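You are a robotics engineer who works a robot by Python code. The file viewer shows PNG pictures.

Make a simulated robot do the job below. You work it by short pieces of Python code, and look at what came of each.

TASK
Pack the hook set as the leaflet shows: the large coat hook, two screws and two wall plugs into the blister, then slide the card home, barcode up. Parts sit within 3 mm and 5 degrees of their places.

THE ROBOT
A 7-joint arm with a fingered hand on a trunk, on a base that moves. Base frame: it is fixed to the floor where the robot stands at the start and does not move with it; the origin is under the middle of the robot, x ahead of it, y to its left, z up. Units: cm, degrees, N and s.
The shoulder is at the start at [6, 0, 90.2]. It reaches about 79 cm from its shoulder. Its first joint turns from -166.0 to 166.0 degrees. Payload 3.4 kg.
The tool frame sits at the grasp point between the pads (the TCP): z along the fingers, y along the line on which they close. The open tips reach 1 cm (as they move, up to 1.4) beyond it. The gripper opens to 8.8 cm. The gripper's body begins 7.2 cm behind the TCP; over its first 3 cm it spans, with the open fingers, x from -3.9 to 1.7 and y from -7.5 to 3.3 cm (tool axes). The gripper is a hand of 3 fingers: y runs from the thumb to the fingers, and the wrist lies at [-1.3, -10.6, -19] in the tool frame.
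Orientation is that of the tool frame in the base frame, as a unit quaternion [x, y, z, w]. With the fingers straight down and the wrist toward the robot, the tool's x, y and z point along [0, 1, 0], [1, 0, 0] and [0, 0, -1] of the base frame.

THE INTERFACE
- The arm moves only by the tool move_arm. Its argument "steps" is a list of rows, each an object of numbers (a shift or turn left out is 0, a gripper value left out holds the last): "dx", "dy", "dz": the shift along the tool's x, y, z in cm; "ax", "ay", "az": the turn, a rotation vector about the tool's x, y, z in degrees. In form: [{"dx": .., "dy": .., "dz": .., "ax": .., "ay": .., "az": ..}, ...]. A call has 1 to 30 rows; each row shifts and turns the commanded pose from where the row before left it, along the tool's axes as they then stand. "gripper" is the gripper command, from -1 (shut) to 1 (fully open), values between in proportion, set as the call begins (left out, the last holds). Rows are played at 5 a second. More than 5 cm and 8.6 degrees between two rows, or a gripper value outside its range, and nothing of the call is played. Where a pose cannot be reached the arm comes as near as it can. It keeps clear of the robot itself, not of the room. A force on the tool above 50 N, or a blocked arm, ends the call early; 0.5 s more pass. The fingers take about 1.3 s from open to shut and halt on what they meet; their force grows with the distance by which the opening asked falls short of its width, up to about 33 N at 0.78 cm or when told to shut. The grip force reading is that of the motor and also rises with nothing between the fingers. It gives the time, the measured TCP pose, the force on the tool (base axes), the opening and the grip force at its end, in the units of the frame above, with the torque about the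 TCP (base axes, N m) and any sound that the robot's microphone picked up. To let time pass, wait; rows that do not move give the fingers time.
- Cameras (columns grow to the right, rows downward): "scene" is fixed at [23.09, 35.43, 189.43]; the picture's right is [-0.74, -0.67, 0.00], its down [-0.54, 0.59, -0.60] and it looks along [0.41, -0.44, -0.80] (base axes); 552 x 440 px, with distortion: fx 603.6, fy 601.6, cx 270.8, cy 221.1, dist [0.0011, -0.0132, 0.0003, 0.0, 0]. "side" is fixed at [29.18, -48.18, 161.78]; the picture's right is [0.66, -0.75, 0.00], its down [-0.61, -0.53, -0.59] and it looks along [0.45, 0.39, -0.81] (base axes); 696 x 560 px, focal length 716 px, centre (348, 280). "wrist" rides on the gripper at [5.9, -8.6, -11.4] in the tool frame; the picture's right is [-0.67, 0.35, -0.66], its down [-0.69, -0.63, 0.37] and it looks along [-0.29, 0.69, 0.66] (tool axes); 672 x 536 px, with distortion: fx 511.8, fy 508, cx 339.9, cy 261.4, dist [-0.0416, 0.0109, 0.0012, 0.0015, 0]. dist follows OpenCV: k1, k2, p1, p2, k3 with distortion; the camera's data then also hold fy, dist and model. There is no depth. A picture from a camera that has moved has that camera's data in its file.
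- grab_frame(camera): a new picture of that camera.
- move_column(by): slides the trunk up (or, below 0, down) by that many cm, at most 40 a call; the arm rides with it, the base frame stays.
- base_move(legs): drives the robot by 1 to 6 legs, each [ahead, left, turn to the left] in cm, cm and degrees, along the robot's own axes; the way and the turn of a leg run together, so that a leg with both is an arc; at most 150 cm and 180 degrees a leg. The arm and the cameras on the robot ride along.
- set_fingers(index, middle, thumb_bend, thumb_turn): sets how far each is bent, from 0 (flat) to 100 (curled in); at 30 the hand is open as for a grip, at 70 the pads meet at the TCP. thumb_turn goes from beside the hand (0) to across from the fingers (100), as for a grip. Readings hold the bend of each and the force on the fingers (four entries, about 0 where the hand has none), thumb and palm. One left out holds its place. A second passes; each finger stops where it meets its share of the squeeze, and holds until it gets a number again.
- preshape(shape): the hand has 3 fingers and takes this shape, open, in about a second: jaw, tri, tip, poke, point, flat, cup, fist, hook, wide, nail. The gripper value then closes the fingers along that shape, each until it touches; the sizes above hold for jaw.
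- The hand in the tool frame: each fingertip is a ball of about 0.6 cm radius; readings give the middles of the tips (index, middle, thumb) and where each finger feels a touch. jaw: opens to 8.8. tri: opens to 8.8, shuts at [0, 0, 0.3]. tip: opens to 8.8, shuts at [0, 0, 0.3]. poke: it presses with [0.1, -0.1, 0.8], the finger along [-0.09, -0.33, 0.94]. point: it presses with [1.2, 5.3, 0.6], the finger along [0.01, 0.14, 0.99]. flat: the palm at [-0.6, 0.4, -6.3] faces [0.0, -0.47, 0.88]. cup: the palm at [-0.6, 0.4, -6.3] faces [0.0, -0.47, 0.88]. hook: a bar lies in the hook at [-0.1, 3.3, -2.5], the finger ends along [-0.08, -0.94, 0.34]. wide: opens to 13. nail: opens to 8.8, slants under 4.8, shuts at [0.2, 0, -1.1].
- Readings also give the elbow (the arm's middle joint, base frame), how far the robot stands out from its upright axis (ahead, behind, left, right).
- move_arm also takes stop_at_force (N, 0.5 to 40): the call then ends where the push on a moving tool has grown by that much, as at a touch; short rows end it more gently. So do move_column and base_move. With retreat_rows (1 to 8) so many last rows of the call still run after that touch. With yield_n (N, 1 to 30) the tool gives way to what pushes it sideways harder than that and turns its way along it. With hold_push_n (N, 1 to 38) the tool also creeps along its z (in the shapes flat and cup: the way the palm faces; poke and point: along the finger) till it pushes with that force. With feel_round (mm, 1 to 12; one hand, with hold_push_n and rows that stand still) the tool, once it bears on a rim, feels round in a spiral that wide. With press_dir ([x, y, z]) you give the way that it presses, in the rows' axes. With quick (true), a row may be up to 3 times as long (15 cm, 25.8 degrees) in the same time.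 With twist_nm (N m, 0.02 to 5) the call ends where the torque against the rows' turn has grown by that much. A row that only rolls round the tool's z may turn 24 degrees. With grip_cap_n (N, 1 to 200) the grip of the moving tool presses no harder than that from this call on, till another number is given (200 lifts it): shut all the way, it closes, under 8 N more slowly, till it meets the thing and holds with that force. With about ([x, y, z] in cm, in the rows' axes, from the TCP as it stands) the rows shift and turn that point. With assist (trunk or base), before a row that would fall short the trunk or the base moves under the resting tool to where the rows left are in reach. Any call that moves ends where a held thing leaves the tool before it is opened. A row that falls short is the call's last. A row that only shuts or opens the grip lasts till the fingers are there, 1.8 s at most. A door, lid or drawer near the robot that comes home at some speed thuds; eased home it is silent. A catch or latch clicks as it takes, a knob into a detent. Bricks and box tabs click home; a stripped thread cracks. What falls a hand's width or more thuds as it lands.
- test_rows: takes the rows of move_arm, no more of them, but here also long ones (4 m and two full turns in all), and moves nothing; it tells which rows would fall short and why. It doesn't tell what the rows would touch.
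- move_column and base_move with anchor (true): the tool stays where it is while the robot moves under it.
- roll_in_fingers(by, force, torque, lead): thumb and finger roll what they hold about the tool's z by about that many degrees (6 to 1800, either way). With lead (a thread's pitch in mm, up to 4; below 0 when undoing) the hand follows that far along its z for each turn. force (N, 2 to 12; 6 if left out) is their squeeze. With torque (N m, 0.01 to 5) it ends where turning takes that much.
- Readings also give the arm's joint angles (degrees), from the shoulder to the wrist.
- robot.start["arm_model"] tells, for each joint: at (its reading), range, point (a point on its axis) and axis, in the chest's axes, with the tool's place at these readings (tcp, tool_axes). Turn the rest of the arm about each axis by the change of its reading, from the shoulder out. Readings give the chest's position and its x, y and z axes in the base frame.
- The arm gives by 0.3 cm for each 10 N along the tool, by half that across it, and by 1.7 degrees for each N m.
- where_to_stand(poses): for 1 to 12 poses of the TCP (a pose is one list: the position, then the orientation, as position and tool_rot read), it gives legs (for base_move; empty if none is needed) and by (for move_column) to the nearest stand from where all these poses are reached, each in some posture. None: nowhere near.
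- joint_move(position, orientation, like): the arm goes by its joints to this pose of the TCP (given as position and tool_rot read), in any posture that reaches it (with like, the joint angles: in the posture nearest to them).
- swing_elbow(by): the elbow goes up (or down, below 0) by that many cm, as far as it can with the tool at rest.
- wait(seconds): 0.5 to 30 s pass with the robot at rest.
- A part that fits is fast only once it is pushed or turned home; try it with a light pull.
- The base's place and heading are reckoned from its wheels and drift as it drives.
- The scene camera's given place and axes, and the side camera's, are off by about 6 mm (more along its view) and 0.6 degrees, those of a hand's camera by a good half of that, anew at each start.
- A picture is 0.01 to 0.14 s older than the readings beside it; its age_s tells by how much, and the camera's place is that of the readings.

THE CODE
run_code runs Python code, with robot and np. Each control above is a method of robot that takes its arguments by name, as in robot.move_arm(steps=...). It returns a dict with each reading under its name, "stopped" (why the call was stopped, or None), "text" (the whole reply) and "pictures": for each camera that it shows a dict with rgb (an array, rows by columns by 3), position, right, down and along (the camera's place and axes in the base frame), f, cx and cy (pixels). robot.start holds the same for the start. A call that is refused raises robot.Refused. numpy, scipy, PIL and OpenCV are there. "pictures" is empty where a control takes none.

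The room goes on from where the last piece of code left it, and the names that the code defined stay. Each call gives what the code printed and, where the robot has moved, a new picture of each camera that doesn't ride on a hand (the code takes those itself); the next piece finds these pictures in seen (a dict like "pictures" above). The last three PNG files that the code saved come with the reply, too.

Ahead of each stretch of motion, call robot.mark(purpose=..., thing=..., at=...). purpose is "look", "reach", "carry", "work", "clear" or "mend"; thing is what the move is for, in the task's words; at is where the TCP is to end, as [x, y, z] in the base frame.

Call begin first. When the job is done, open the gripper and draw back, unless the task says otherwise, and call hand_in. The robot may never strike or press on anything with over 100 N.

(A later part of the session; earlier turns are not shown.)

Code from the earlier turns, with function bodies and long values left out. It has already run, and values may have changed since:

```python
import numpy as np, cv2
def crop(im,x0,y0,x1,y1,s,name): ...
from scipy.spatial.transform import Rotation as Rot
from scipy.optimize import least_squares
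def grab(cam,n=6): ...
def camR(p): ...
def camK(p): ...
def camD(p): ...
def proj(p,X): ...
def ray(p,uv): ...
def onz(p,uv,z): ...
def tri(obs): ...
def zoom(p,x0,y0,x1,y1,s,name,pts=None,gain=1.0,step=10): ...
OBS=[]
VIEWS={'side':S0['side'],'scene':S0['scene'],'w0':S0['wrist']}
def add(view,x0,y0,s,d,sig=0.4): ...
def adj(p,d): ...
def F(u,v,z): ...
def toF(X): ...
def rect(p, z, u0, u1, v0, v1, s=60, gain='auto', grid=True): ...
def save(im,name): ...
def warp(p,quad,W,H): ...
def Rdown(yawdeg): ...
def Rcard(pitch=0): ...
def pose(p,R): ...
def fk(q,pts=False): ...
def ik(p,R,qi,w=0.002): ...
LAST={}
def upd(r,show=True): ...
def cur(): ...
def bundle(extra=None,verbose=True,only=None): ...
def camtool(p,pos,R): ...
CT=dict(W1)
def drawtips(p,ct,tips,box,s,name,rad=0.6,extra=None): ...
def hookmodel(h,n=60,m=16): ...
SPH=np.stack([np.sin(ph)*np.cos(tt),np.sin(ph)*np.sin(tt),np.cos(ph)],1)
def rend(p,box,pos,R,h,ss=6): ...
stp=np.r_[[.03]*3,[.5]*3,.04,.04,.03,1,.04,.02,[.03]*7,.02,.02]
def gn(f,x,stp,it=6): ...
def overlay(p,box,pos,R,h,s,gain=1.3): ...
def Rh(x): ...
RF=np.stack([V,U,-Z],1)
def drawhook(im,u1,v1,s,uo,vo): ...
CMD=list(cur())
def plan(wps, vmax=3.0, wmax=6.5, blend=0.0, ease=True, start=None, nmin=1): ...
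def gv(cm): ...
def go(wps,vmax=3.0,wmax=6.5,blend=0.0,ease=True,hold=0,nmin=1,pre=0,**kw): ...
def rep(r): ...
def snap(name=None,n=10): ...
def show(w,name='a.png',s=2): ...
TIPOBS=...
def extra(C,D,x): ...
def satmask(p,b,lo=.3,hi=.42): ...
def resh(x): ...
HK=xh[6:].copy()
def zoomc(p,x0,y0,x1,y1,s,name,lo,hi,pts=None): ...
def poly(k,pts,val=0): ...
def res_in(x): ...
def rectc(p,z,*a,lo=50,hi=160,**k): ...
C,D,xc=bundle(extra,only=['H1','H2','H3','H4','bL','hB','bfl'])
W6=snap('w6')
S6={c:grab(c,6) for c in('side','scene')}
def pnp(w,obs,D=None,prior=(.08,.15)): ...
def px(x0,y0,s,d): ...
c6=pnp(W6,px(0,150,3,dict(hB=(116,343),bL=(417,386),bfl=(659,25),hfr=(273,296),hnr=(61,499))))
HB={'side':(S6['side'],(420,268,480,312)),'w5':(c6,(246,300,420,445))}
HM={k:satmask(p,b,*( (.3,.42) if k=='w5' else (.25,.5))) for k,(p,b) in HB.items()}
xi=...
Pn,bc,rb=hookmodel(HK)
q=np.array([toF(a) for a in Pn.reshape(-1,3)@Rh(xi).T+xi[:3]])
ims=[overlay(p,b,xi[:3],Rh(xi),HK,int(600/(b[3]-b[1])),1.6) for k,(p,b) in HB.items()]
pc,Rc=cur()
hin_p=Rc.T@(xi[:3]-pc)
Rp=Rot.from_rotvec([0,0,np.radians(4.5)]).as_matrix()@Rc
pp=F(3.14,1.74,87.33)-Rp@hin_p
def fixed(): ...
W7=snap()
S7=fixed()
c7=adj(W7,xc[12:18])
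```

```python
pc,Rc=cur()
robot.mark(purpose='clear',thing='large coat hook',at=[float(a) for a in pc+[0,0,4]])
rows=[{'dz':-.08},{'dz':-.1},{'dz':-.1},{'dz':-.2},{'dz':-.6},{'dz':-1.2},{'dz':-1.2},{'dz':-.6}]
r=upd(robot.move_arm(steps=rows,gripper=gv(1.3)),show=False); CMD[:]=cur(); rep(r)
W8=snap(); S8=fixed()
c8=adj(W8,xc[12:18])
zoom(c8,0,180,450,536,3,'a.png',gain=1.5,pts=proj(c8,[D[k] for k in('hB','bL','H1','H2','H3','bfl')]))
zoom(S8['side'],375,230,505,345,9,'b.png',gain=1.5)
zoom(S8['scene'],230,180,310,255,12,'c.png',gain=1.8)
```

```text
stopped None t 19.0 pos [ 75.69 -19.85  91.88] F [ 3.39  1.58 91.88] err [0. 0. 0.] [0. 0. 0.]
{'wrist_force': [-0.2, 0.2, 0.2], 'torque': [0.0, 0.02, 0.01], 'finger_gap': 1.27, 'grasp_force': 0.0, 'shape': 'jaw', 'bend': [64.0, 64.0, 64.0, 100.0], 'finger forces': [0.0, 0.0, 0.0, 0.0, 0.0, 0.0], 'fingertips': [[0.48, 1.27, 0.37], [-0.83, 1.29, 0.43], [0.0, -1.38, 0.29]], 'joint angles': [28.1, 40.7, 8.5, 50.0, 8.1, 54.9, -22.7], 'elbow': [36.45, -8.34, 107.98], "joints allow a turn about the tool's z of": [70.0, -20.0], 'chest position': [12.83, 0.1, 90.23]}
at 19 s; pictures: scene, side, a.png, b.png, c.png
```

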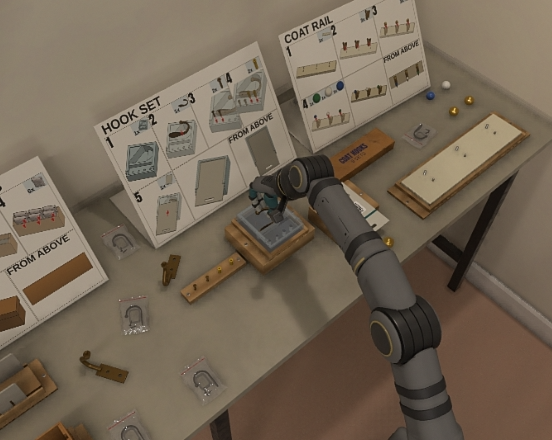

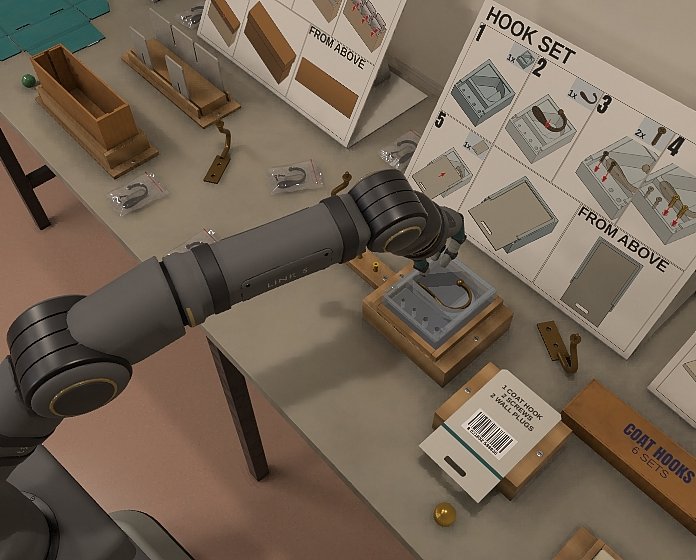

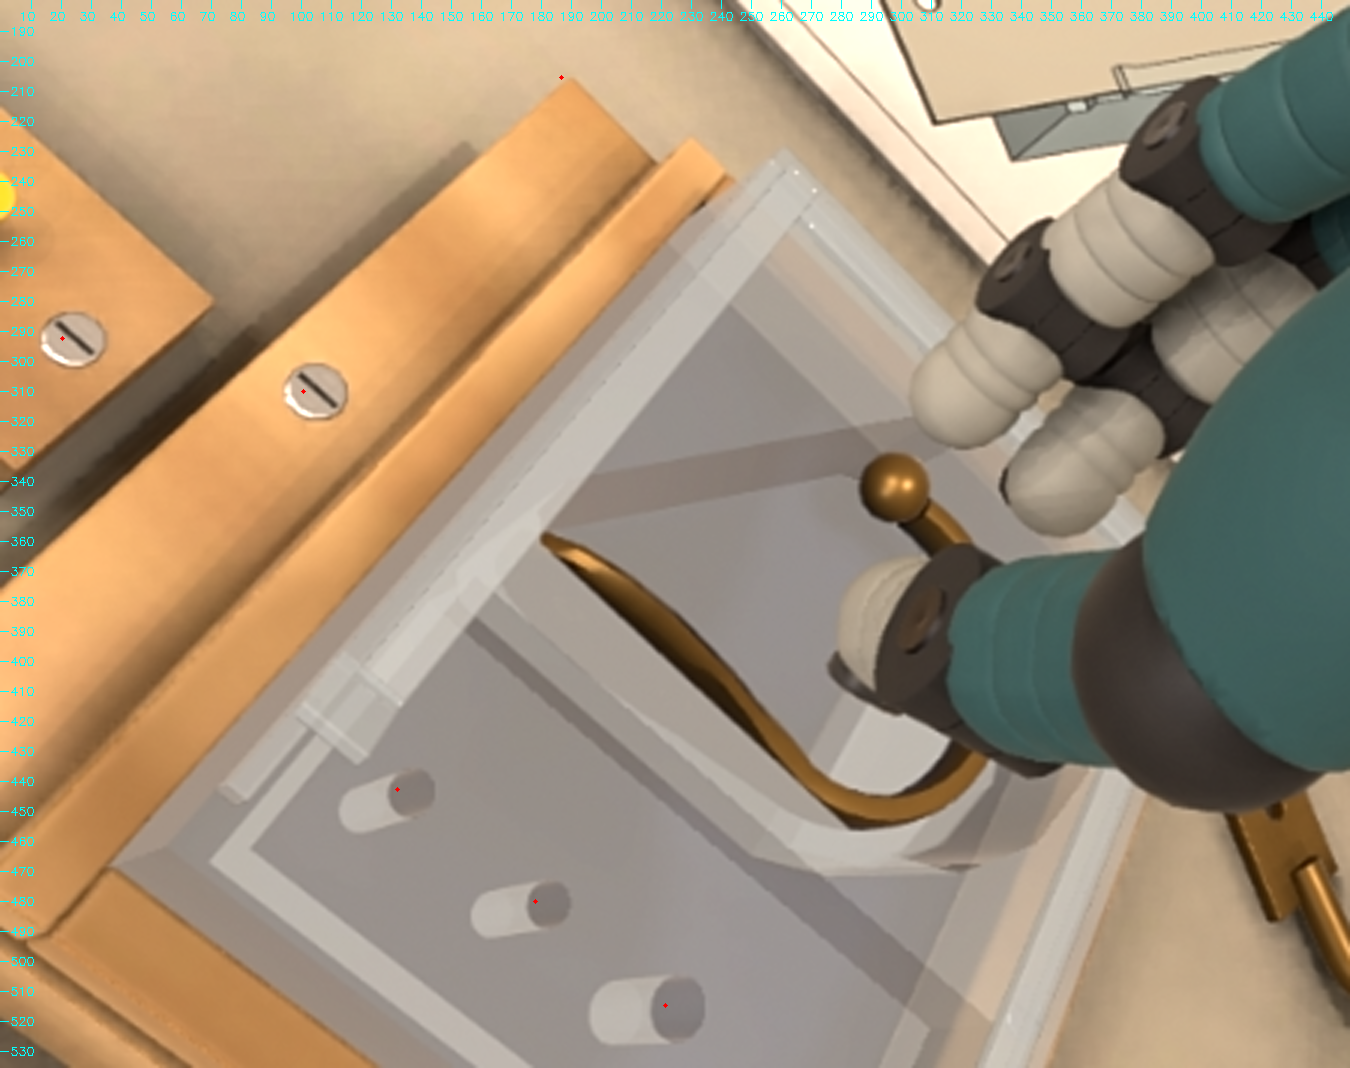

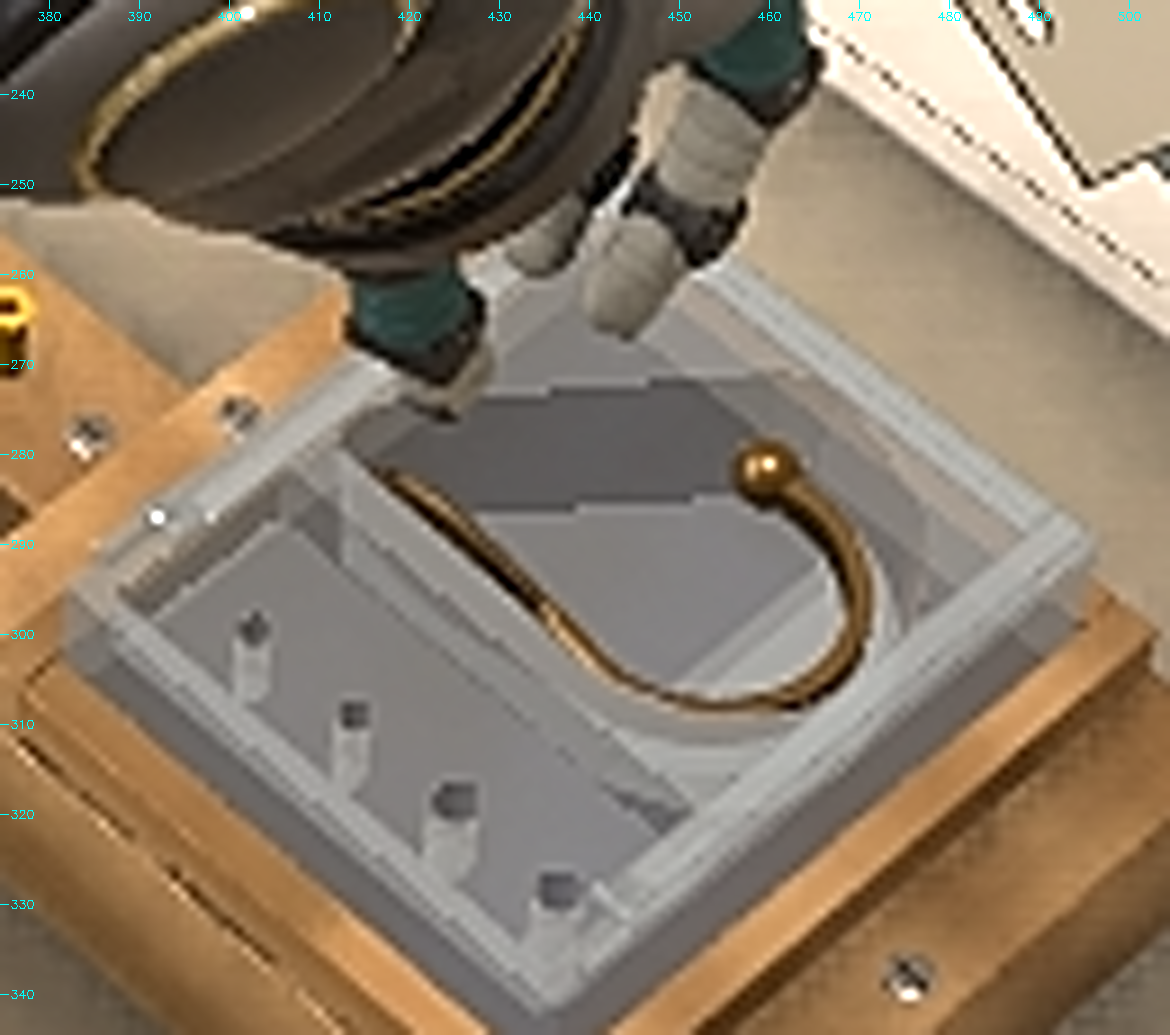

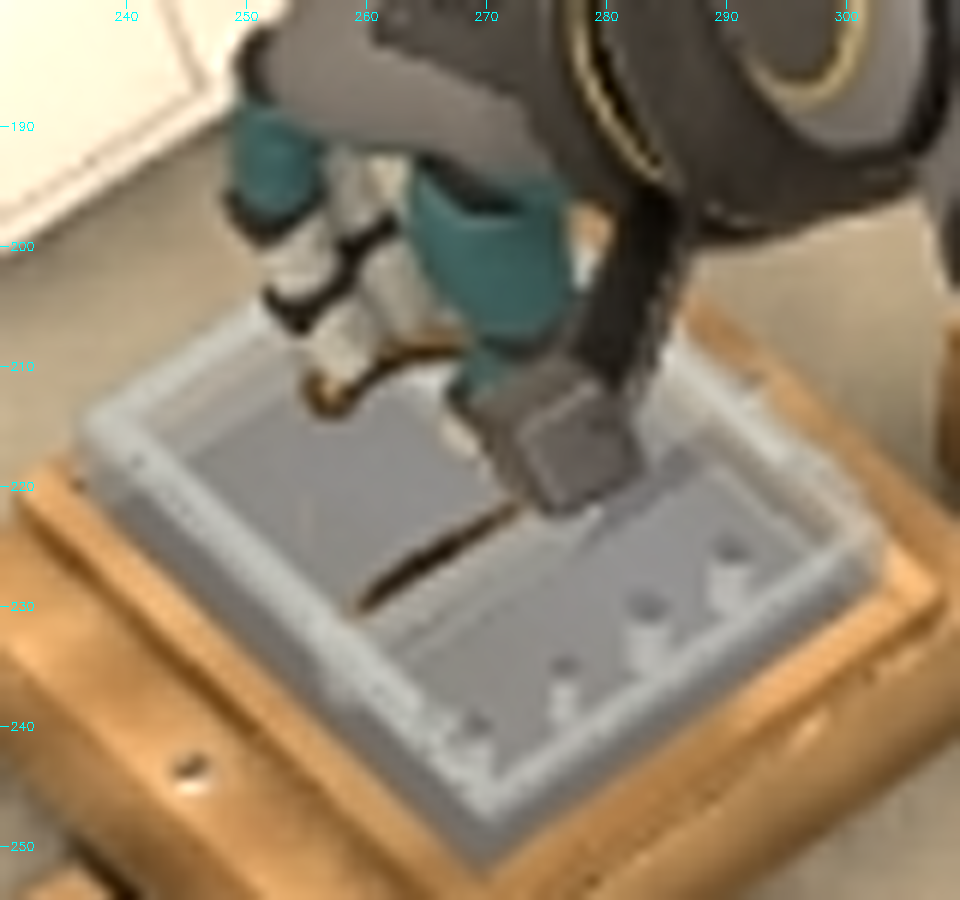

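```python
VIEWS['w8']=W8
add('w8',0,180,3,dict(hB=(75,338),bL=(317,390),bfl=(571,76),hfr=(215,299)))
VIEWS['w7']=W7
add('w7',0,150,3,dict(hB=(150,312),bL=(437,367),bfl=(700,37),hfr=(307,280),hnr=(80,459),p2=(41,133),G1=(574,828),G2=(732,962),G3=(880,1087)))
VIEWS['w6']=W6
add('w6',0,150,3,dict(hB=(116,343),bL=(417,386),bfl=(659,25),hfr=(273,296),hnr=(61,499),G1=(590,848),G2=(755,967),G3=(906,1075)))
add('w8',0,180,3,dict(G1=(412,791),G2=(549,903),G3=(678,1008)))
TIPOBS+=[([0.48,1.27,0.37],(321.2,311.2)),([-0.83,1.29,0.43],(352.3,340.5))]
C,D,xc=bundle(extra,only=['H1','H2','H3','H4','G1','G2','G3','s1','s2','p1','p2'])
CTc=adj(CT,xc[12:18]); O=(D['H1']+D['H4'])/2; O[2]=0
print([toF(D[k]).round(2) for k in('G1','G2','G3')])
for k in S8:
    for a in('position','right','down','along'): S8[k][a]=C[k][a]
bl,e=tri([(C['w8'],px(0,180,3,dict(a=(895,487)))['a']),(S8['side'],px(375,230,9,dict(a=(768,470)))['a'])]); print('ball',toF(bl).round(2),e)
HB={'side':(S8['side'],(412,272,480,314)),'w5':(C['w8'],(172,325,335,465))}
HM={k:satmask(p,b,*( (.2,.35) if k=='w5' else (.2,.4))) for k,(p,b) in HB.items()}
HV={k:np.ones_like(m) for k,m in HM.items()}
def behind(k,pts):
    poly(k,np.round(proj(HB[k][0],pts)))
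wall=[F(2.62,5,87.2),F(2.55,-1.7,87.2),F(2.8,-2.6,87.2),F(3.3,-3.3,87.2),F(3.3,-6,87.2),F(-3,-6,87.2),F(-3,5,87.2)]
behind('side',wall); behind('w5',wall[:2]+[F(2.5,-2,87.2),F(-3,-2,87.2),F(-3,5,87.2)])
poly('w5',[(275,360),(335,355),(335,432),(318,427),(275,410)]); poly('w5',[(300,325),(335,325),(335,332),(310,332)])
xi=np.r_[F(3.1,1.7,85.8),84,0,0]
for SG in(2,.7): xi,c=gn(res_in,xi,stp[:6],6); print(xi.round(2),c)
print('in fixture',toF(xi[:3]).round(2),'rot',np.degrees(Rot.from_matrix(RF.T@Rh(xi)).as_rotvec()).round(1))
Pn,bc,rb=hookmodel(HK); print('ball',toF(Rh(xi)@bc+xi[:3]).round(2)); q=np.array([toF(a) for a in Pn.reshape(-1,3)@Rh(xi).T+xi[:3]]); print(q.min(0),q.max(0))
ims=[overlay(p,b,xi[:3],Rh(xi),HK,int(600/(b[3]-b[1])),1.6) for k,(p,b) in HB.items()]
save(np.hstack([np.pad(i,((0,600-i.shape[0]),(0,0),(0,0))) for i in ims]),'b.png')
ims=[]
for k in['side','w8']:
    im=rectc(C[k],87.2,1,10,-5,5,s=80)
    for u,v,_ in np.vstack([q,[toF(Rh(xi)@bc+xi[:3]+rb*s) for s in SPH]]): cv2.circle(im,(int((5-v)*80),int((10-u)*80)),1,(255,0,0),-1)
    ims.append(im)
save(np.hstack(ims),'c.png')
```

```text
[[-0.31  0.11 -0.01  0.15  0.5   0.02]
 [-0.06 -0.02 -0.99 -0.08 -0.01  0.65]
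 [-0.07  0.18  0.33  0.21 -0.04 -0.35]
 [ 0.12  0.1  -0.15 -0.08 -0.09 -0.08]
 [ 0.03  0.03  0.04  0.03 -0.02  0.03]
 [ 0.03 -0.04 -0.01 -0.02 -0.03 -0.06]
 [-0.04  0.07  0.03  0.05  0.03  0.04]
 [ 0.08  0.04  0.02  0.06 -0.02  0.02]
 [-0.05 -0.08 -0.   -0.03  0.   -0.06]
 [ 0.1  -0.11 -0.07 -0.06 -0.01  0.03]
 [-0.1   0.02  0.02  0.03  0.06  0.02]
 [-0.04  0.03 -0.03 -0.   -0.01 -0.07]] 47.65645016916905
G1 [ 72.55 -18.23  85.7 ] [('w7', [-0.1, -0.0]), ('w6', [0.1, -0.1]), ('w8', [0.0, 0.1])]
G2 [ 72.33 -20.23  85.72] [('w7', [0.0, 0.1]), ('w6', [0.0, -0.1]), ('w8', [-0.0, -0.1])]
G3 [ 72.11 -22.23  85.73] [('w7', [-0.1, 0.0]), ('w6', [0.1, 0.1]), ('w8', [0.1, -0.2])]
H1 [ 72.5  -18.15  85.94] [('side', [0.1, -0.1]), ('scene', [0.1, 0.4]), ('w1', [0.1, 0.2]), ('w4', [-0.1, -0.0]), ('w5', [0.0, -0.1])]
H2 [ 72.29 -20.14  85.93] [('side', [0.0, -0.3]), ('scene', [-0.0, 0.5]), ('w1', [-0.1, 0.1]), ('w4', [0.1, -0.0]), ('w5', [-0.0, 0.0])]
H3 [ 72.09 -22.13  85.91] [('side', [-0.0, -0.0]), ('scene', [-0.0, 0.0]), ('w4', [0.2, -0.0]), ('w5', [-0.2, 0.1])]
H4 [ 71.87 -24.11  85.98] [('side', [0.1, -0.1]), ('scene', [0.1, 0.1])]
p1 [76.69 -7.18 82.96] [('side', [0.1, 0.1]), ('scene', [0.1, 0.2]), ('w0', [-0.0, -0.1]), ('w1', [0.1, 0.0])]
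p2 [ 76.36 -10.36  82.93] [('side', [0.1, 0.1]), ('scene', [0.2, 0.1]), ('w0', [0.1, 0.1]), ('w1', [-0.1, 0.1]), ('w4', [0.1, -0.1]), ('w7', [-0.1, -0.1])]
s1 [77.4  -0.84 82.89] [('side', [-0.1, 0.2]), ('scene', [0.2, 0.1]), ('w0', [0.2, 0.1]), ('w1', [-0.1, -0.1]), ('w2', [-0.0, -0.1]), ('w3', [0.0, 0.0])]
s2 [77.06 -3.99 82.9 ] [('side', [0.2, 0.3]), ('scene', [-0.1, 0.1]), ('w0', [0.1, -0.3]), ('w1', [0.2, -0.0]), ('w2', [-0.1, 0.4]), ('w3', [0.0, -0.2])]
[array([6.00e-02, 2.92e+00, 8.57e+01]), array([5.000e-02, 9.100e-01, 8.572e+01]), array([ 4.000e-02, -1.110e+00,  8.573e+01])]
ball [ 7.540e+00 -4.000e-02  8.573e+01] [array([ 0.4, -0.5]), array([-0.1,  0.2])]
[ 75.34 -19.61  85.72  84.95   0.63   0.35] 11.624317
[ 75.34 -19.6   85.72  84.87   0.79   0.32] 31.685423
in fixture [ 2.98  1.84 85.72] rot [ 0.3 -0.8 -0.8]
ball [ 7.500e+00 -6.000e-02  8.572e+01]
[ 2.7475973  -3.2710694  84.54532975] [ 7.66029558  3.71330974 86.87555197]
at 19 s; pictures: b.png, c.png
```

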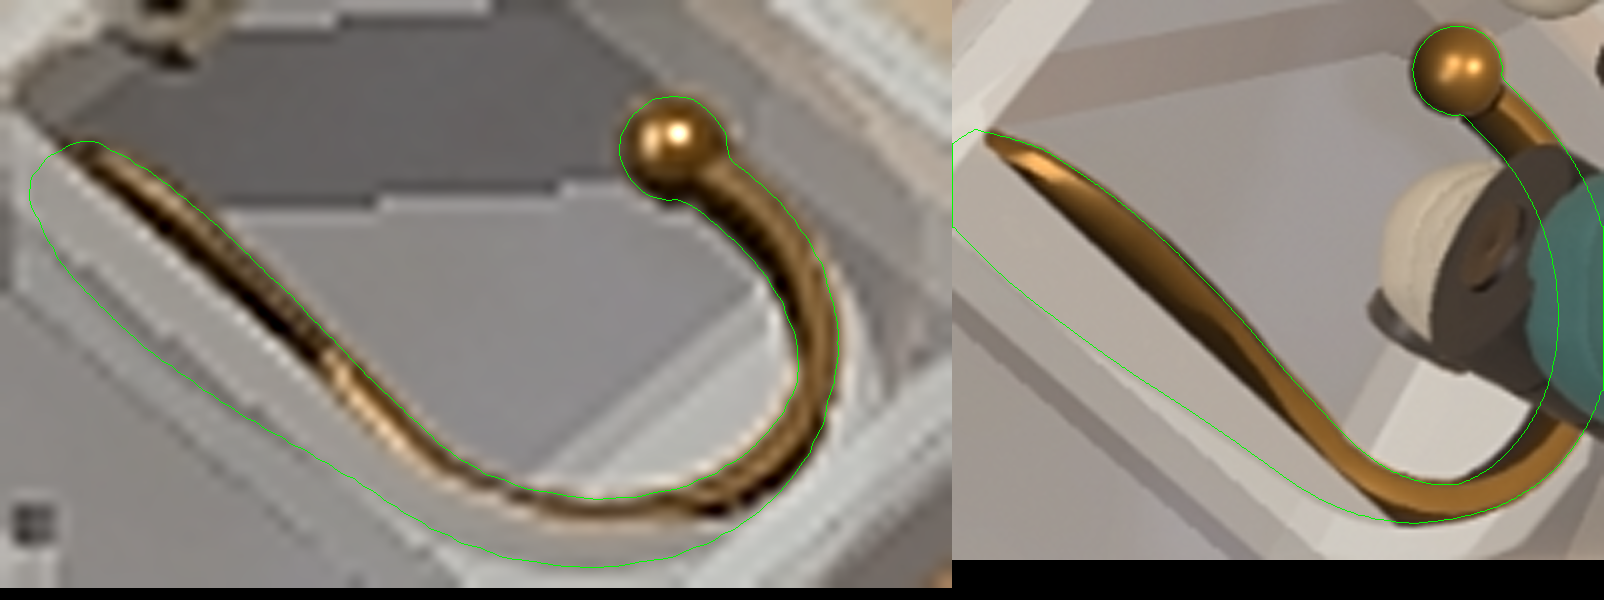

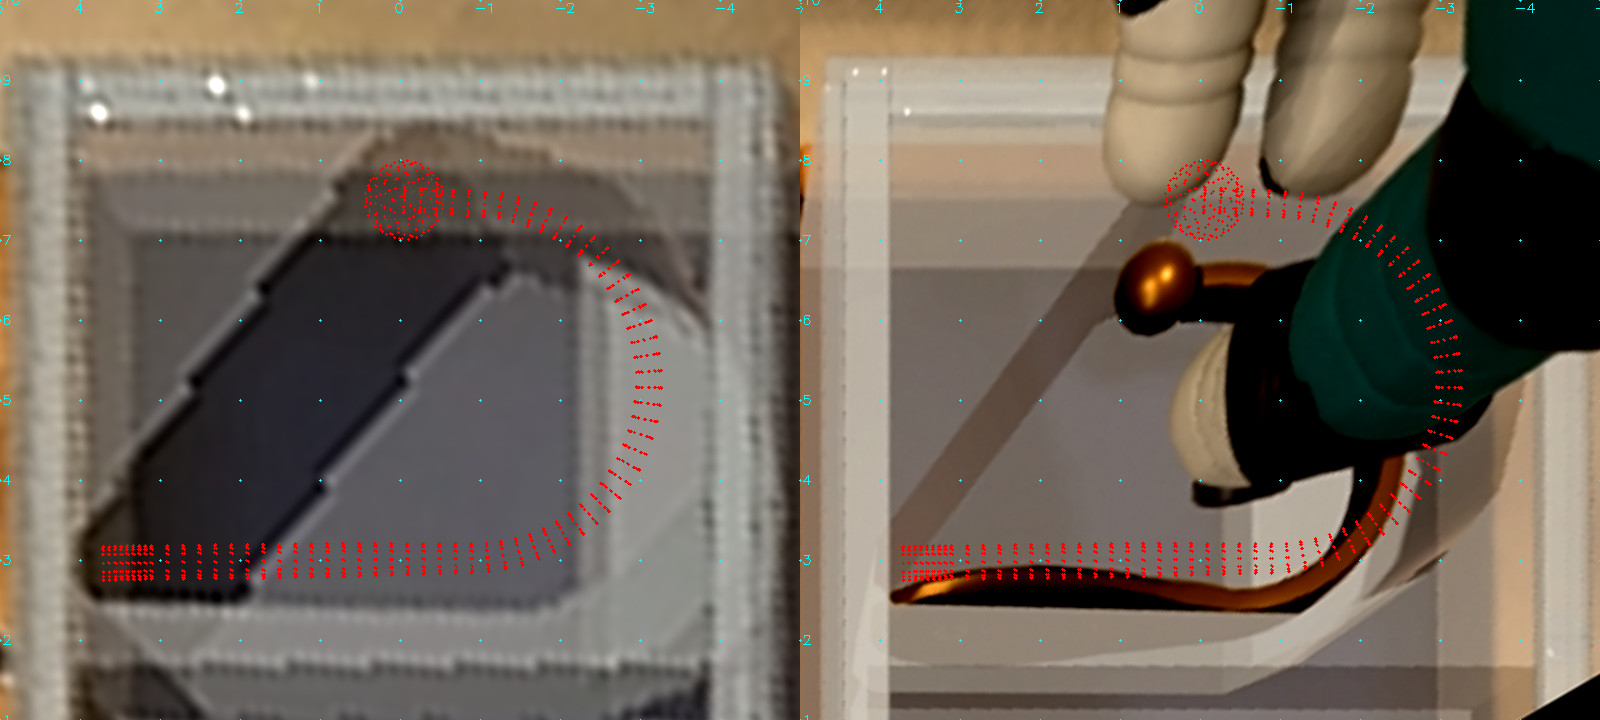

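```python
print(toF(D['s1']).round(2),toF(D['s2']).round(2),toF(D['hA']).round(2),toF(D['hnl']).round(2))
tgt=D['s1']+[0,0,-.2]
robot.mark(purpose='reach',thing='first screw',at=[float(a) for a in tgt])
r=upd(robot.preshape(shape='tip'),show=False); CMD[:]=cur(); rep(r)
hov=D['s1']+[0,0,2.0]
r=go([(F(3.2,10,91.8),RF),(hov+[0,0,2.5],RF),(hov,RF)],vmax=2.5,blend=1.5,gripper=gv(1.7))
W9=snap('w9'); show(W9); S9=fixed()
zoom(S9['side'],280,170,400,280,9,'b.png',gain=1.5)
```

```text
[ 3.1  20.72 82.89] [ 3.09 17.55 82.9 ] [ 3.07 22.63 81.55] [ 1.43 23.4  81.49]
stopped None t 19.9 pos [ 75.7  -19.87  91.89] F [ 3.37  1.61 91.89] err [0. 0. 0.] [0. 0. 0.]
{'wrist_force': [0.3, 0.5, 0.5], 'torque': [0.01, 0.01, 0.0], 'finger_gap': 8.0, 'grasp_force': 0.1, 'shape': 'tip', 'bend': [33.0, 91.0, 33.0, 97.0], 'finger forces': [0.0, 0.0, 0.0, 0.0, 0.0, 0.0], 'fingertips': [[0.05, 4.46, 0.28], [-0.82, -0.4, -3.73], [-0.03, -4.89, 0.26]], 'joint angles': [28.1, 40.6, 8.5, 50.0, 8.1, 54.8, -22.7], 'elbow': [36.45, -8.34, 107.98], 'chest position': [12.83, 0.1, 90.23]}
stopped None t 22.7 pos [77.36 -0.77 85.1 ] F [ 3.05 20.78 85.1 ] err [-0.04  0.07  0.21] [-0.01 -0.16  0.39]
{'wrist_force': [-0.3, 0.4, 0.4], 'torque': [0.03, -0.01, -0.02], 'finger_gap': 1.9, 'grasp_force': 0.0, 'shape': 'tip', 'bend': [62.0, 93.0, 62.0, 100.0], 'finger forces': [0.0, 0.0, 0.0, 0.0, 0.1, 0.1], 'fingertips': [[-0.01, 1.45, 0.28], [-0.71, -0.31, -3.95], [-0.04, -1.54, 0.09]], 'joint angles': [2.2, 33.2, 1.2, 74.1, -5.3, 35.8, 7.4], 'elbow': [35.63, -0.55, 109.9], "joints allow a turn about the tool's z of": [70.0, -60.0], 'chest position': [12.83, 0.13, 90.23]}
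at 23 s; pictures: scene, side, a.png, b.png
```

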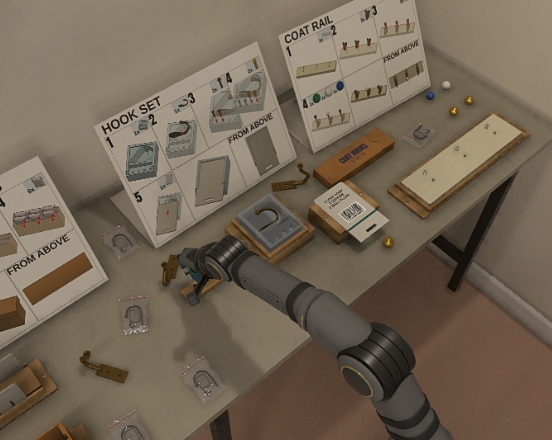

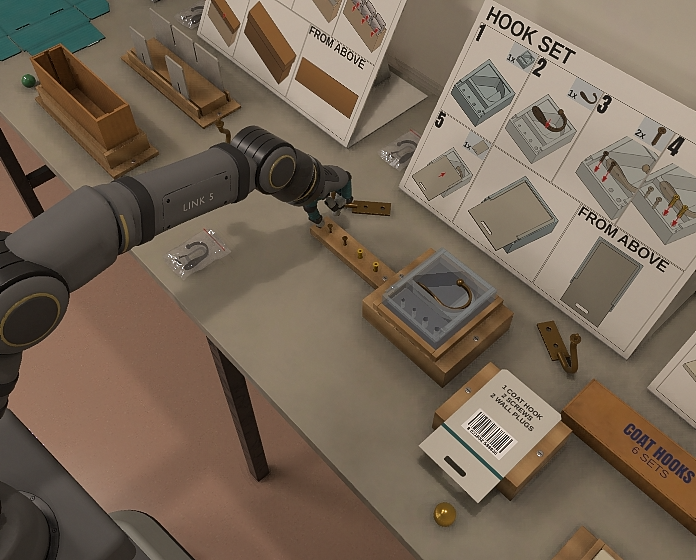

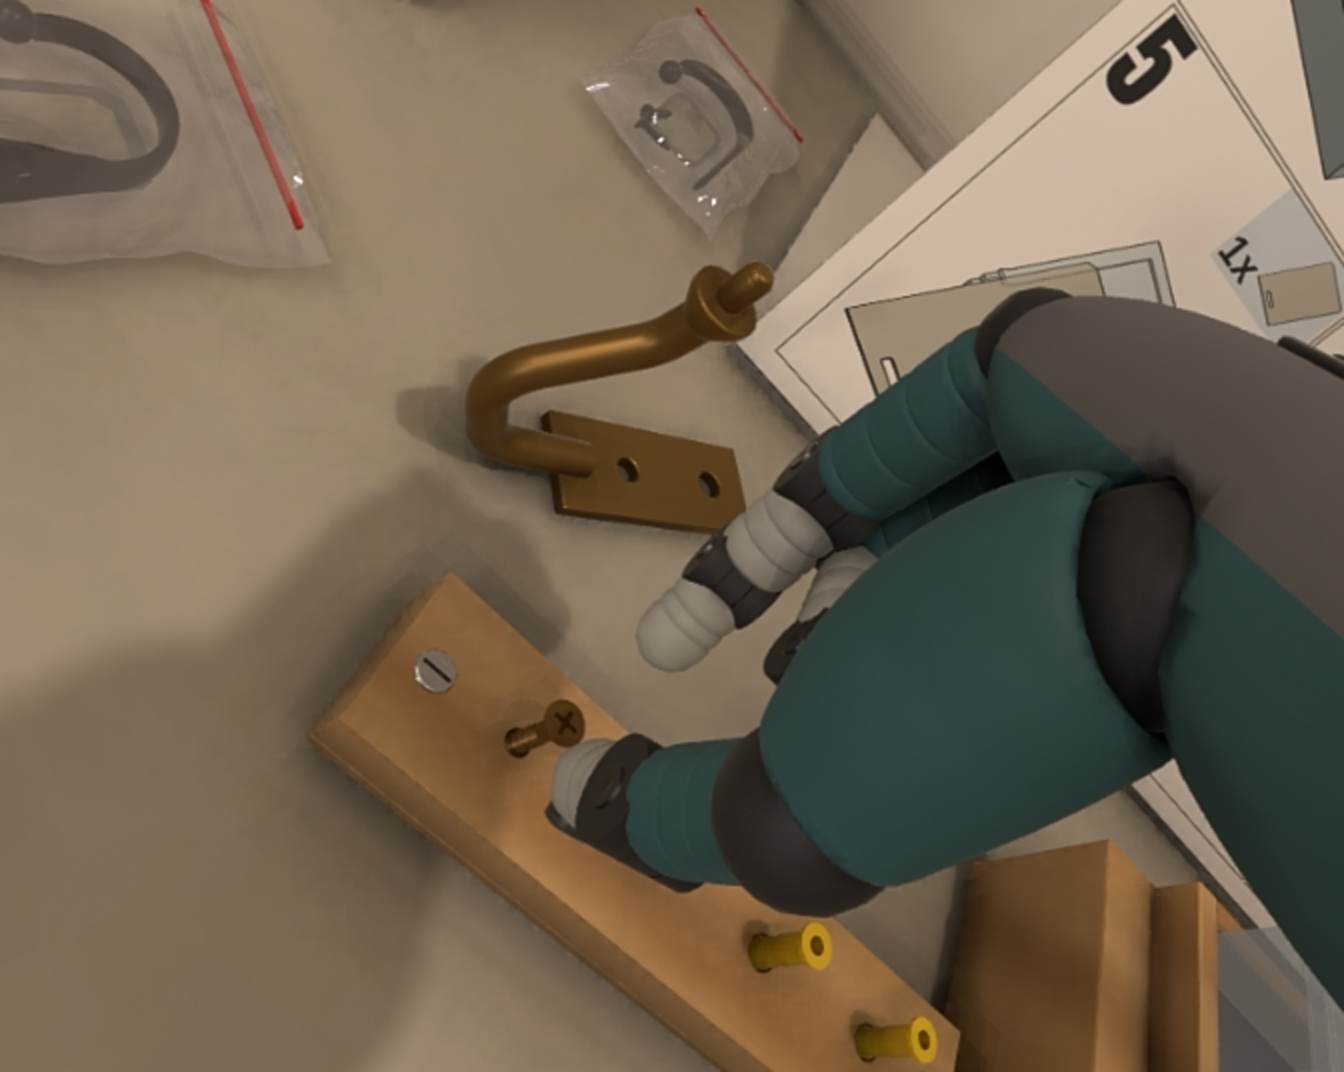

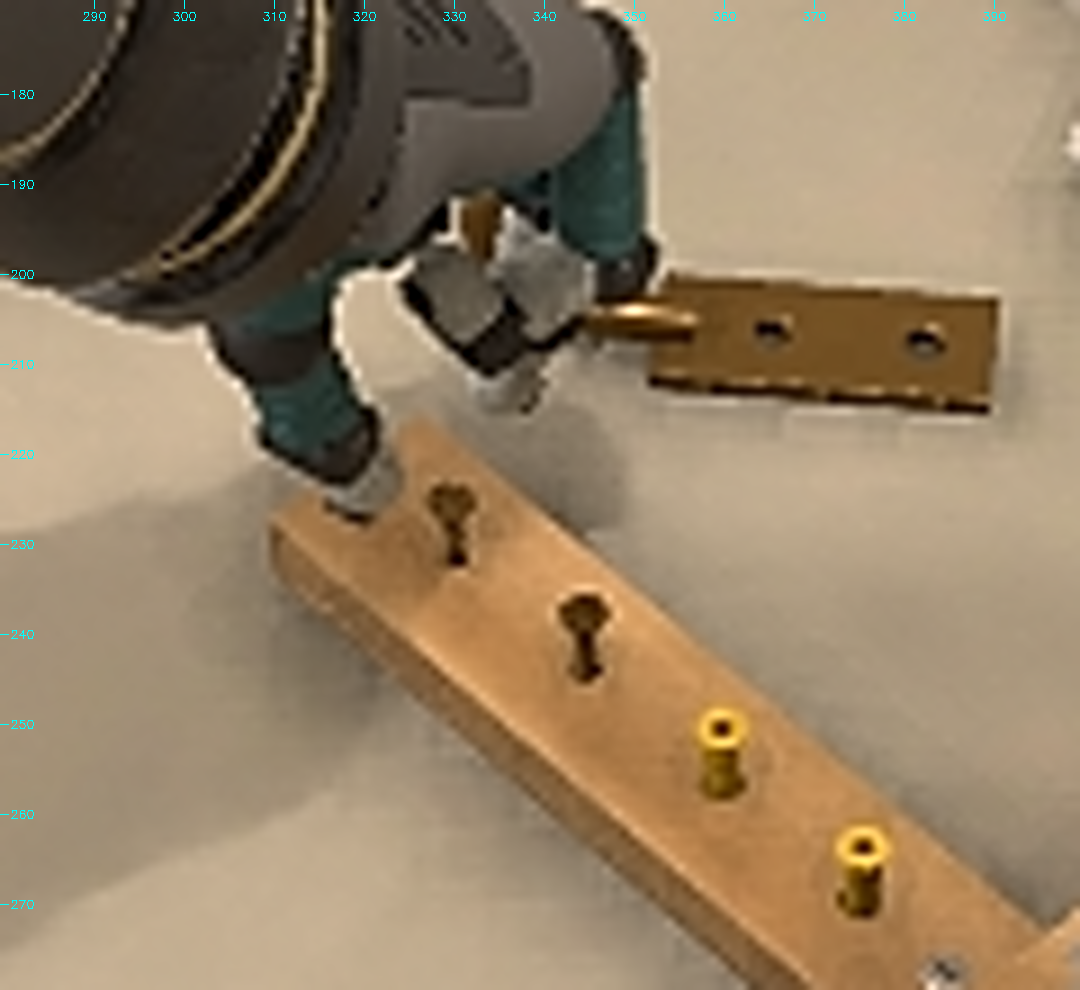

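```python
zoom(W9,145,275,365,425,6,'a.png',gain=1.6)
zoom(W9,355,410,500,536,7,'b.png',gain=1.5)
drawtips(W9,CTc,[LAST['fingertips'][0],LAST['fingertips'][2]],(240,280,380,430),7,'c.png')
```

```text
at 23 s; pictures: a.png, b.png, c.png
```

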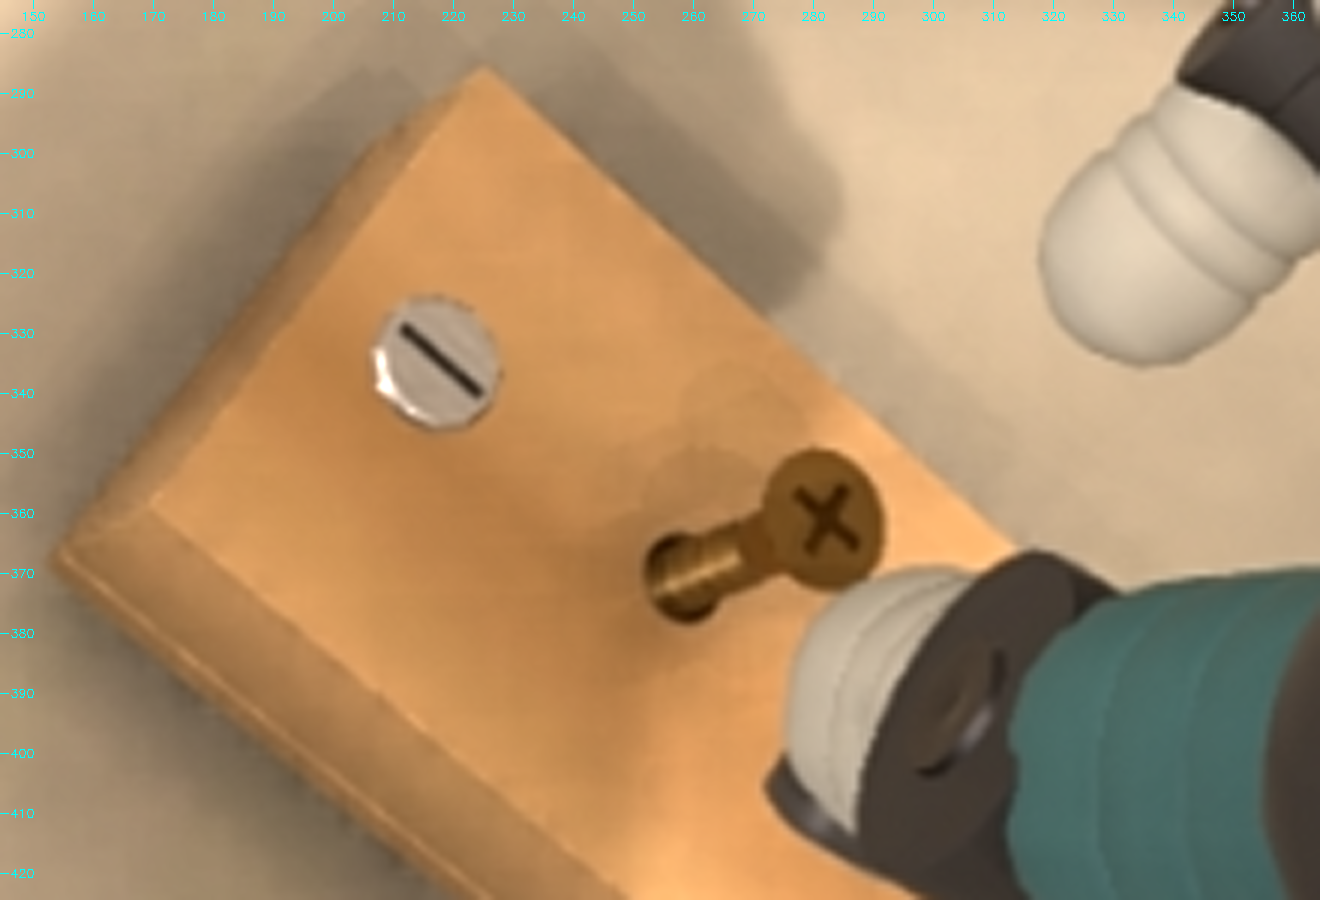

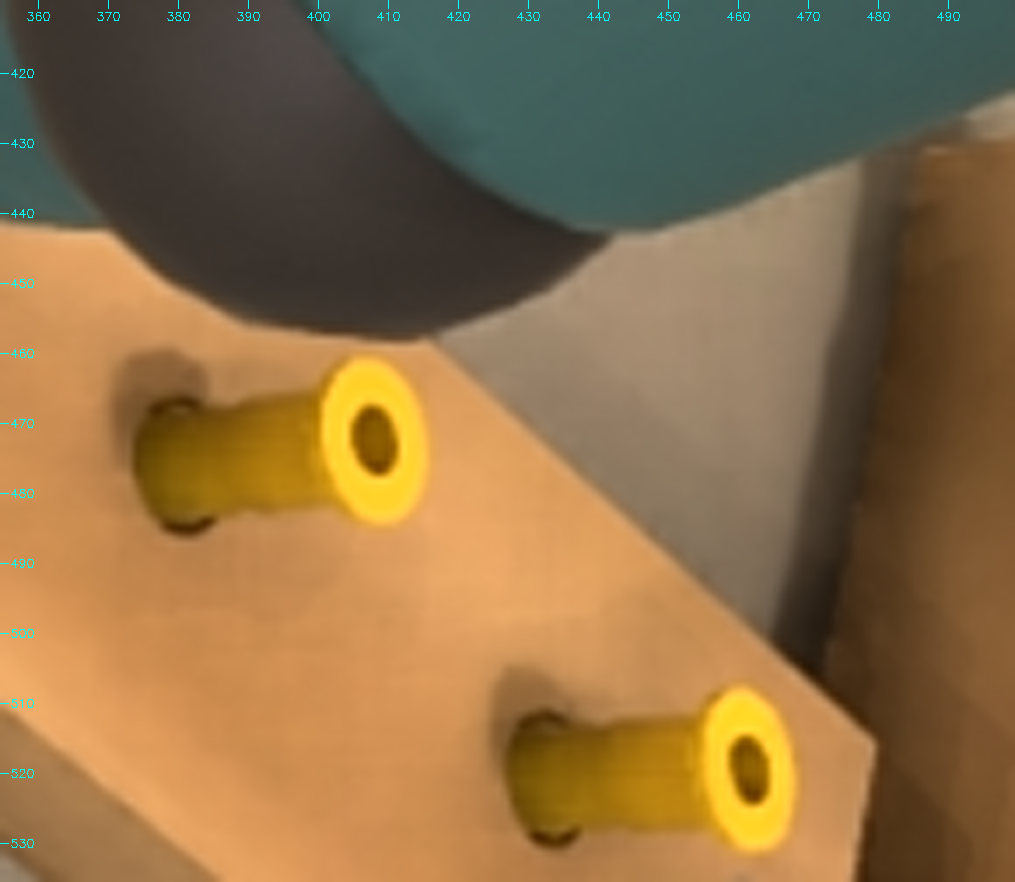

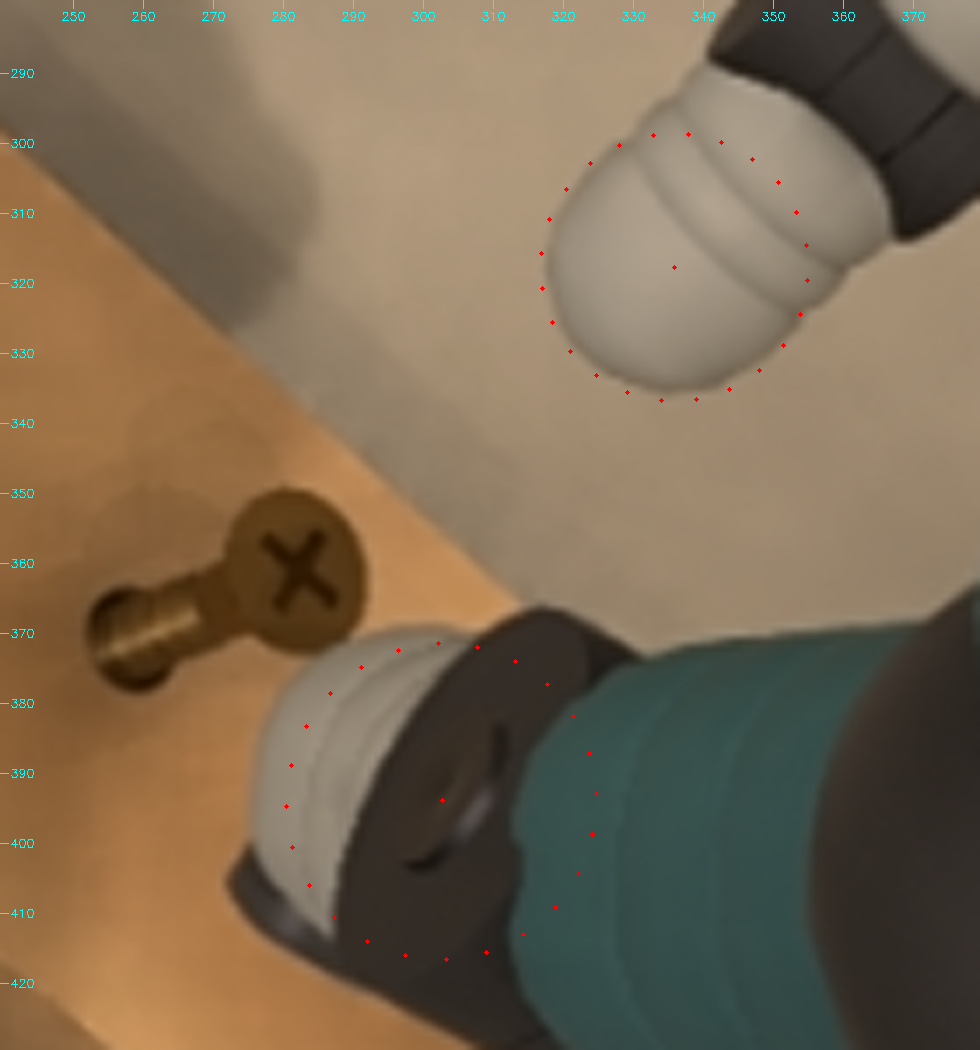

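```python
add('w9',145,275,6,dict(hA=(440,360),s1=(826,519),hnl=(150,508),hfl=(486,65),q1=(683,578)))
add('w9',355,410,7,dict(p1=(374,440),p2=(749,769),hfr=(877,742),q3=(183,466),q4=(550,779)))
add('w3',280,95,6,dict(q1=(535,410),q2=(908,565)))
add('w2',215,165,7,dict(q1=(562,409)))
TIPOBS+=[([-0.01,1.45,0.28],(335.7,317.2))]
C,D,xc=bundle(extra,only=['s1','s2','p1','p2','q1','hA'])
CTc=adj(CT,xc[12:18]); O=(D['H1']+D['H4'])/2; O[2]=0
def toolpose(c):
    # tool pose in the world from a located wrist camera
    R=camR(c).T@camR(CTc); return c['position']-R@CTc['position'],R
pv,Rv=toolpose(C['w9']); print('vision tool',toF(pv).round(2),np.degrees(Rot.from_matrix(RF.T@Rv).as_rotvec()).round(2),'read',toF(cur()[0]).round(2))
for k in('s1','q1','s2','p1','p2'): print(k,toF(D[k]).round(2),(Rv.T@(D[k]-pv)).round(2))
zh=D['q1'][2]
print([toF(onz(C['w9'],o[2],zh)).round(2) for o in OBS if o[0]=='w9' and o[1] in('q3','q4')],[toF(onz(C['w3'],o[2],zh)).round(2) for o in OBS if o[0]=='w3' and o[1]=='q2'])
print('s1 now',toF(onz(C['w9'],px(145,275,6,dict(a=(826,519)))['a'],D['s1'][2])).round(2))
```

```text
[[-0.29  0.15 -0.06  0.11  0.51 -0.03]
 [-0.04 -0.01 -0.97 -0.08  0.    0.59]
 [-0.06  0.19  0.32  0.17 -0.03 -0.43]
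 [ 0.12  0.09 -0.15 -0.07 -0.09 -0.08]
 [ 0.03  0.03  0.04  0.03 -0.03  0.03]
 [ 0.03 -0.05 -0.03 -0.04 -0.03 -0.05]
 [-0.04  0.05  0.01  0.03  0.03  0.05]
 [ 0.09  0.03  0.02  0.05 -0.02  0.02]
 [-0.05 -0.08 -0.   -0.03  0.01 -0.06]
 [ 0.1  -0.12 -0.08 -0.06 -0.01  0.03]
 [-0.1   0.01  0.02  0.03  0.06  0.01]
 [-0.04  0.02 -0.03 -0.01 -0.02 -0.07]
 [-0.03  0.06  0.04  0.06  0.02 -0.02]] 51.00353954425422
hA [77.59  1.07 81.59] [('side', [0.4, -0.6]), ('scene', [-0.3, -0.1]), ('w0', [0.1, -0.1]), ('w1', [0.4, -0.3]), ('w2', [0.1, -0.1]), ('w3', [-0.1, 0.2]), ('w9', [-0.2, 0.2])]
p1 [76.71 -7.16 82.97] [('side', [0.1, 0.1]), ('scene', [0.0, 0.3]), ('w0', [-0.2, -0.1]), ('w1', [-0.0, 0.0]), ('w9', [0.1, -0.0])]
p2 [ 76.37 -10.34  82.96] [('side', [0.1, 0.1]), ('scene', [0.2, 0.1]), ('w0', [0.2, 0.1]), ('w1', [-0.1, 0.1]), ('w4', [0.1, -0.1]), ('w7', [-0.1, -0.1]), ('w9', [-0.0, -0.0])]
q1 [77.37 -0.8  81.59] [('w9', [-0.0, 0.1]), ('w3', [-0.0, 0.0]), ('w2', [0.1, -0.1])]
s1 [77.4  -0.83 82.93] [('side', [-0.1, 0.2]), ('scene', [0.2, 0.1]), ('w0', [0.2, 0.1]), ('w1', [-0.1, -0.0]), ('w2', [-0.0, -0.1]), ('w3', [0.0, 0.0]), ('w9', [-0.1, -0.0])]
s2 [77.07 -3.98 82.95] [('side', [0.1, 0.3]), ('scene', [-0.0, 0.1]), ('w0', [0.1, -0.3]), ('w1', [0.2, -0.0]), ('w2', [-0.1, 0.4]), ('w3', [0.0, -0.2])]
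vision tool [ 2.9  20.66 85.14] [-0.07 -0.02 -0.25] read [ 3.05 20.77 85.1 ]
s1 [ 3.1  20.72 82.93] [0.06 0.2  2.2 ]
q1 [ 3.06 20.74 81.59] [0.08 0.16 3.55]
s2 [ 3.09 17.55 82.95] [-3.11  0.18  2.19]
p1 [ 3.06 14.34 82.97] [-6.32  0.13  2.17]
p2 [ 3.05 11.14 82.96] [-9.51  0.11  2.18]
[array([ 3.05, 14.34, 81.59]), array([ 3.04, 11.15, 81.59])] [array([ 3.06, 17.55, 81.59])]
s1 now [ 3.1  20.71 82.93]
at 23 s; pictures: none, as the robot has not moved
```

```python
def rel(d,a=(0,0,0),**kw):
    CMD[:]=cur(); p,R=CMD
    return go([(p+R@np.array(d,float),R@Rot.from_rotvec(np.radians(a)).as_matrix())],**kw)
def via(ds,**kw):
    CMD[:]=cur(); p,R=CMD
    return go([(p+R@np.array(d,float),R) for d in ds],**kw)
r=via([(.08,.2,1.0),(.08,.2,2.35)],vmax=.9,blend=.5,gripper=gv(1.3))
W10=snap()
r=rel((0,0,0),gripper=-1,grip_cap_n=5)
W11=snap()
zoom(W10,230,280,400,430,6,'a.png',gain=1.7); zoom(W11,230,280,400,430,6,'b.png',gain=1.7)
S11=fixed(); zoom(S11['side'],295,190,375,260,12,'c.png',gain=1.6)
```

```text
stopped None t 24.0 pos [77.53 -0.64 82.78] F [ 3.21 20.91 82.78] err [-0.04  0.07  0.03] [0. 0. 0.]
{'wrist_force': [-0.6, 0.0, -0.3], 'torque': [0.02, -0.03, 0.01], 'finger_gap': 1.28, 'grasp_force': 0.1, 'shape': 'tip', 'bend': [68.0, 94.0, 65.0, 100.0], 'finger forces': [0.0, 0.1, 0.0, 0.1, 0.0, 0.1], 'fingertips': [[0.07, 0.91, 0.12], [-0.77, -0.26, -4.02], [-0.05, -0.87, 0.24]], 'joint angles': [1.7, 35.0, 0.8, 75.8, -5.7, 32.2, 8.1], 'elbow': [36.63, -0.33, 109.36], "joints allow a turn about the tool's z of": [70.0, -60.0], 'chest position': [12.84, 0.13, 90.23]}
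stopped None t 25.8 pos [77.54 -0.57 82.67] F [ 3.21 20.98 82.67] err [ 0.01  0.07 -0.11] [0.01 0.16 0.  ]
{'wrist_force': [-0.1, 2.4, 0.2], 'mean force': [0.4, 0.83, -0.08], 'torque': [0.03, 0.01, 0.0], 'finger_gap': 0.0, 'grasp_force': 3.4, 'shape': 'tip', 'bend': [70.0, 96.0, 71.0, 100.0], 'finger forces': [2.4, 0.0, 0.1, 0.0, 1.6, 0.0], 'fingertips': [[0.13, 0.28, 0.36], [-0.79, -0.33, -4.43], [0.13, -0.49, 0.23]], 'touch': [[-0.18, 0.19, 0.1], None, [-0.28, -0.18, -0.11]], 'joint angles': [1.6, 35.1, 0.8, 75.9, -5.7, 32.2, 8.1], 'elbow': [36.63, -0.33, 109.36], "joints allow a turn about the tool's z of": [70.0, -60.0], 'chest position': [12.84, 0.15, 90.23]}
at 26 s; pictures: scene, side, a.png, b.png, c.png
```

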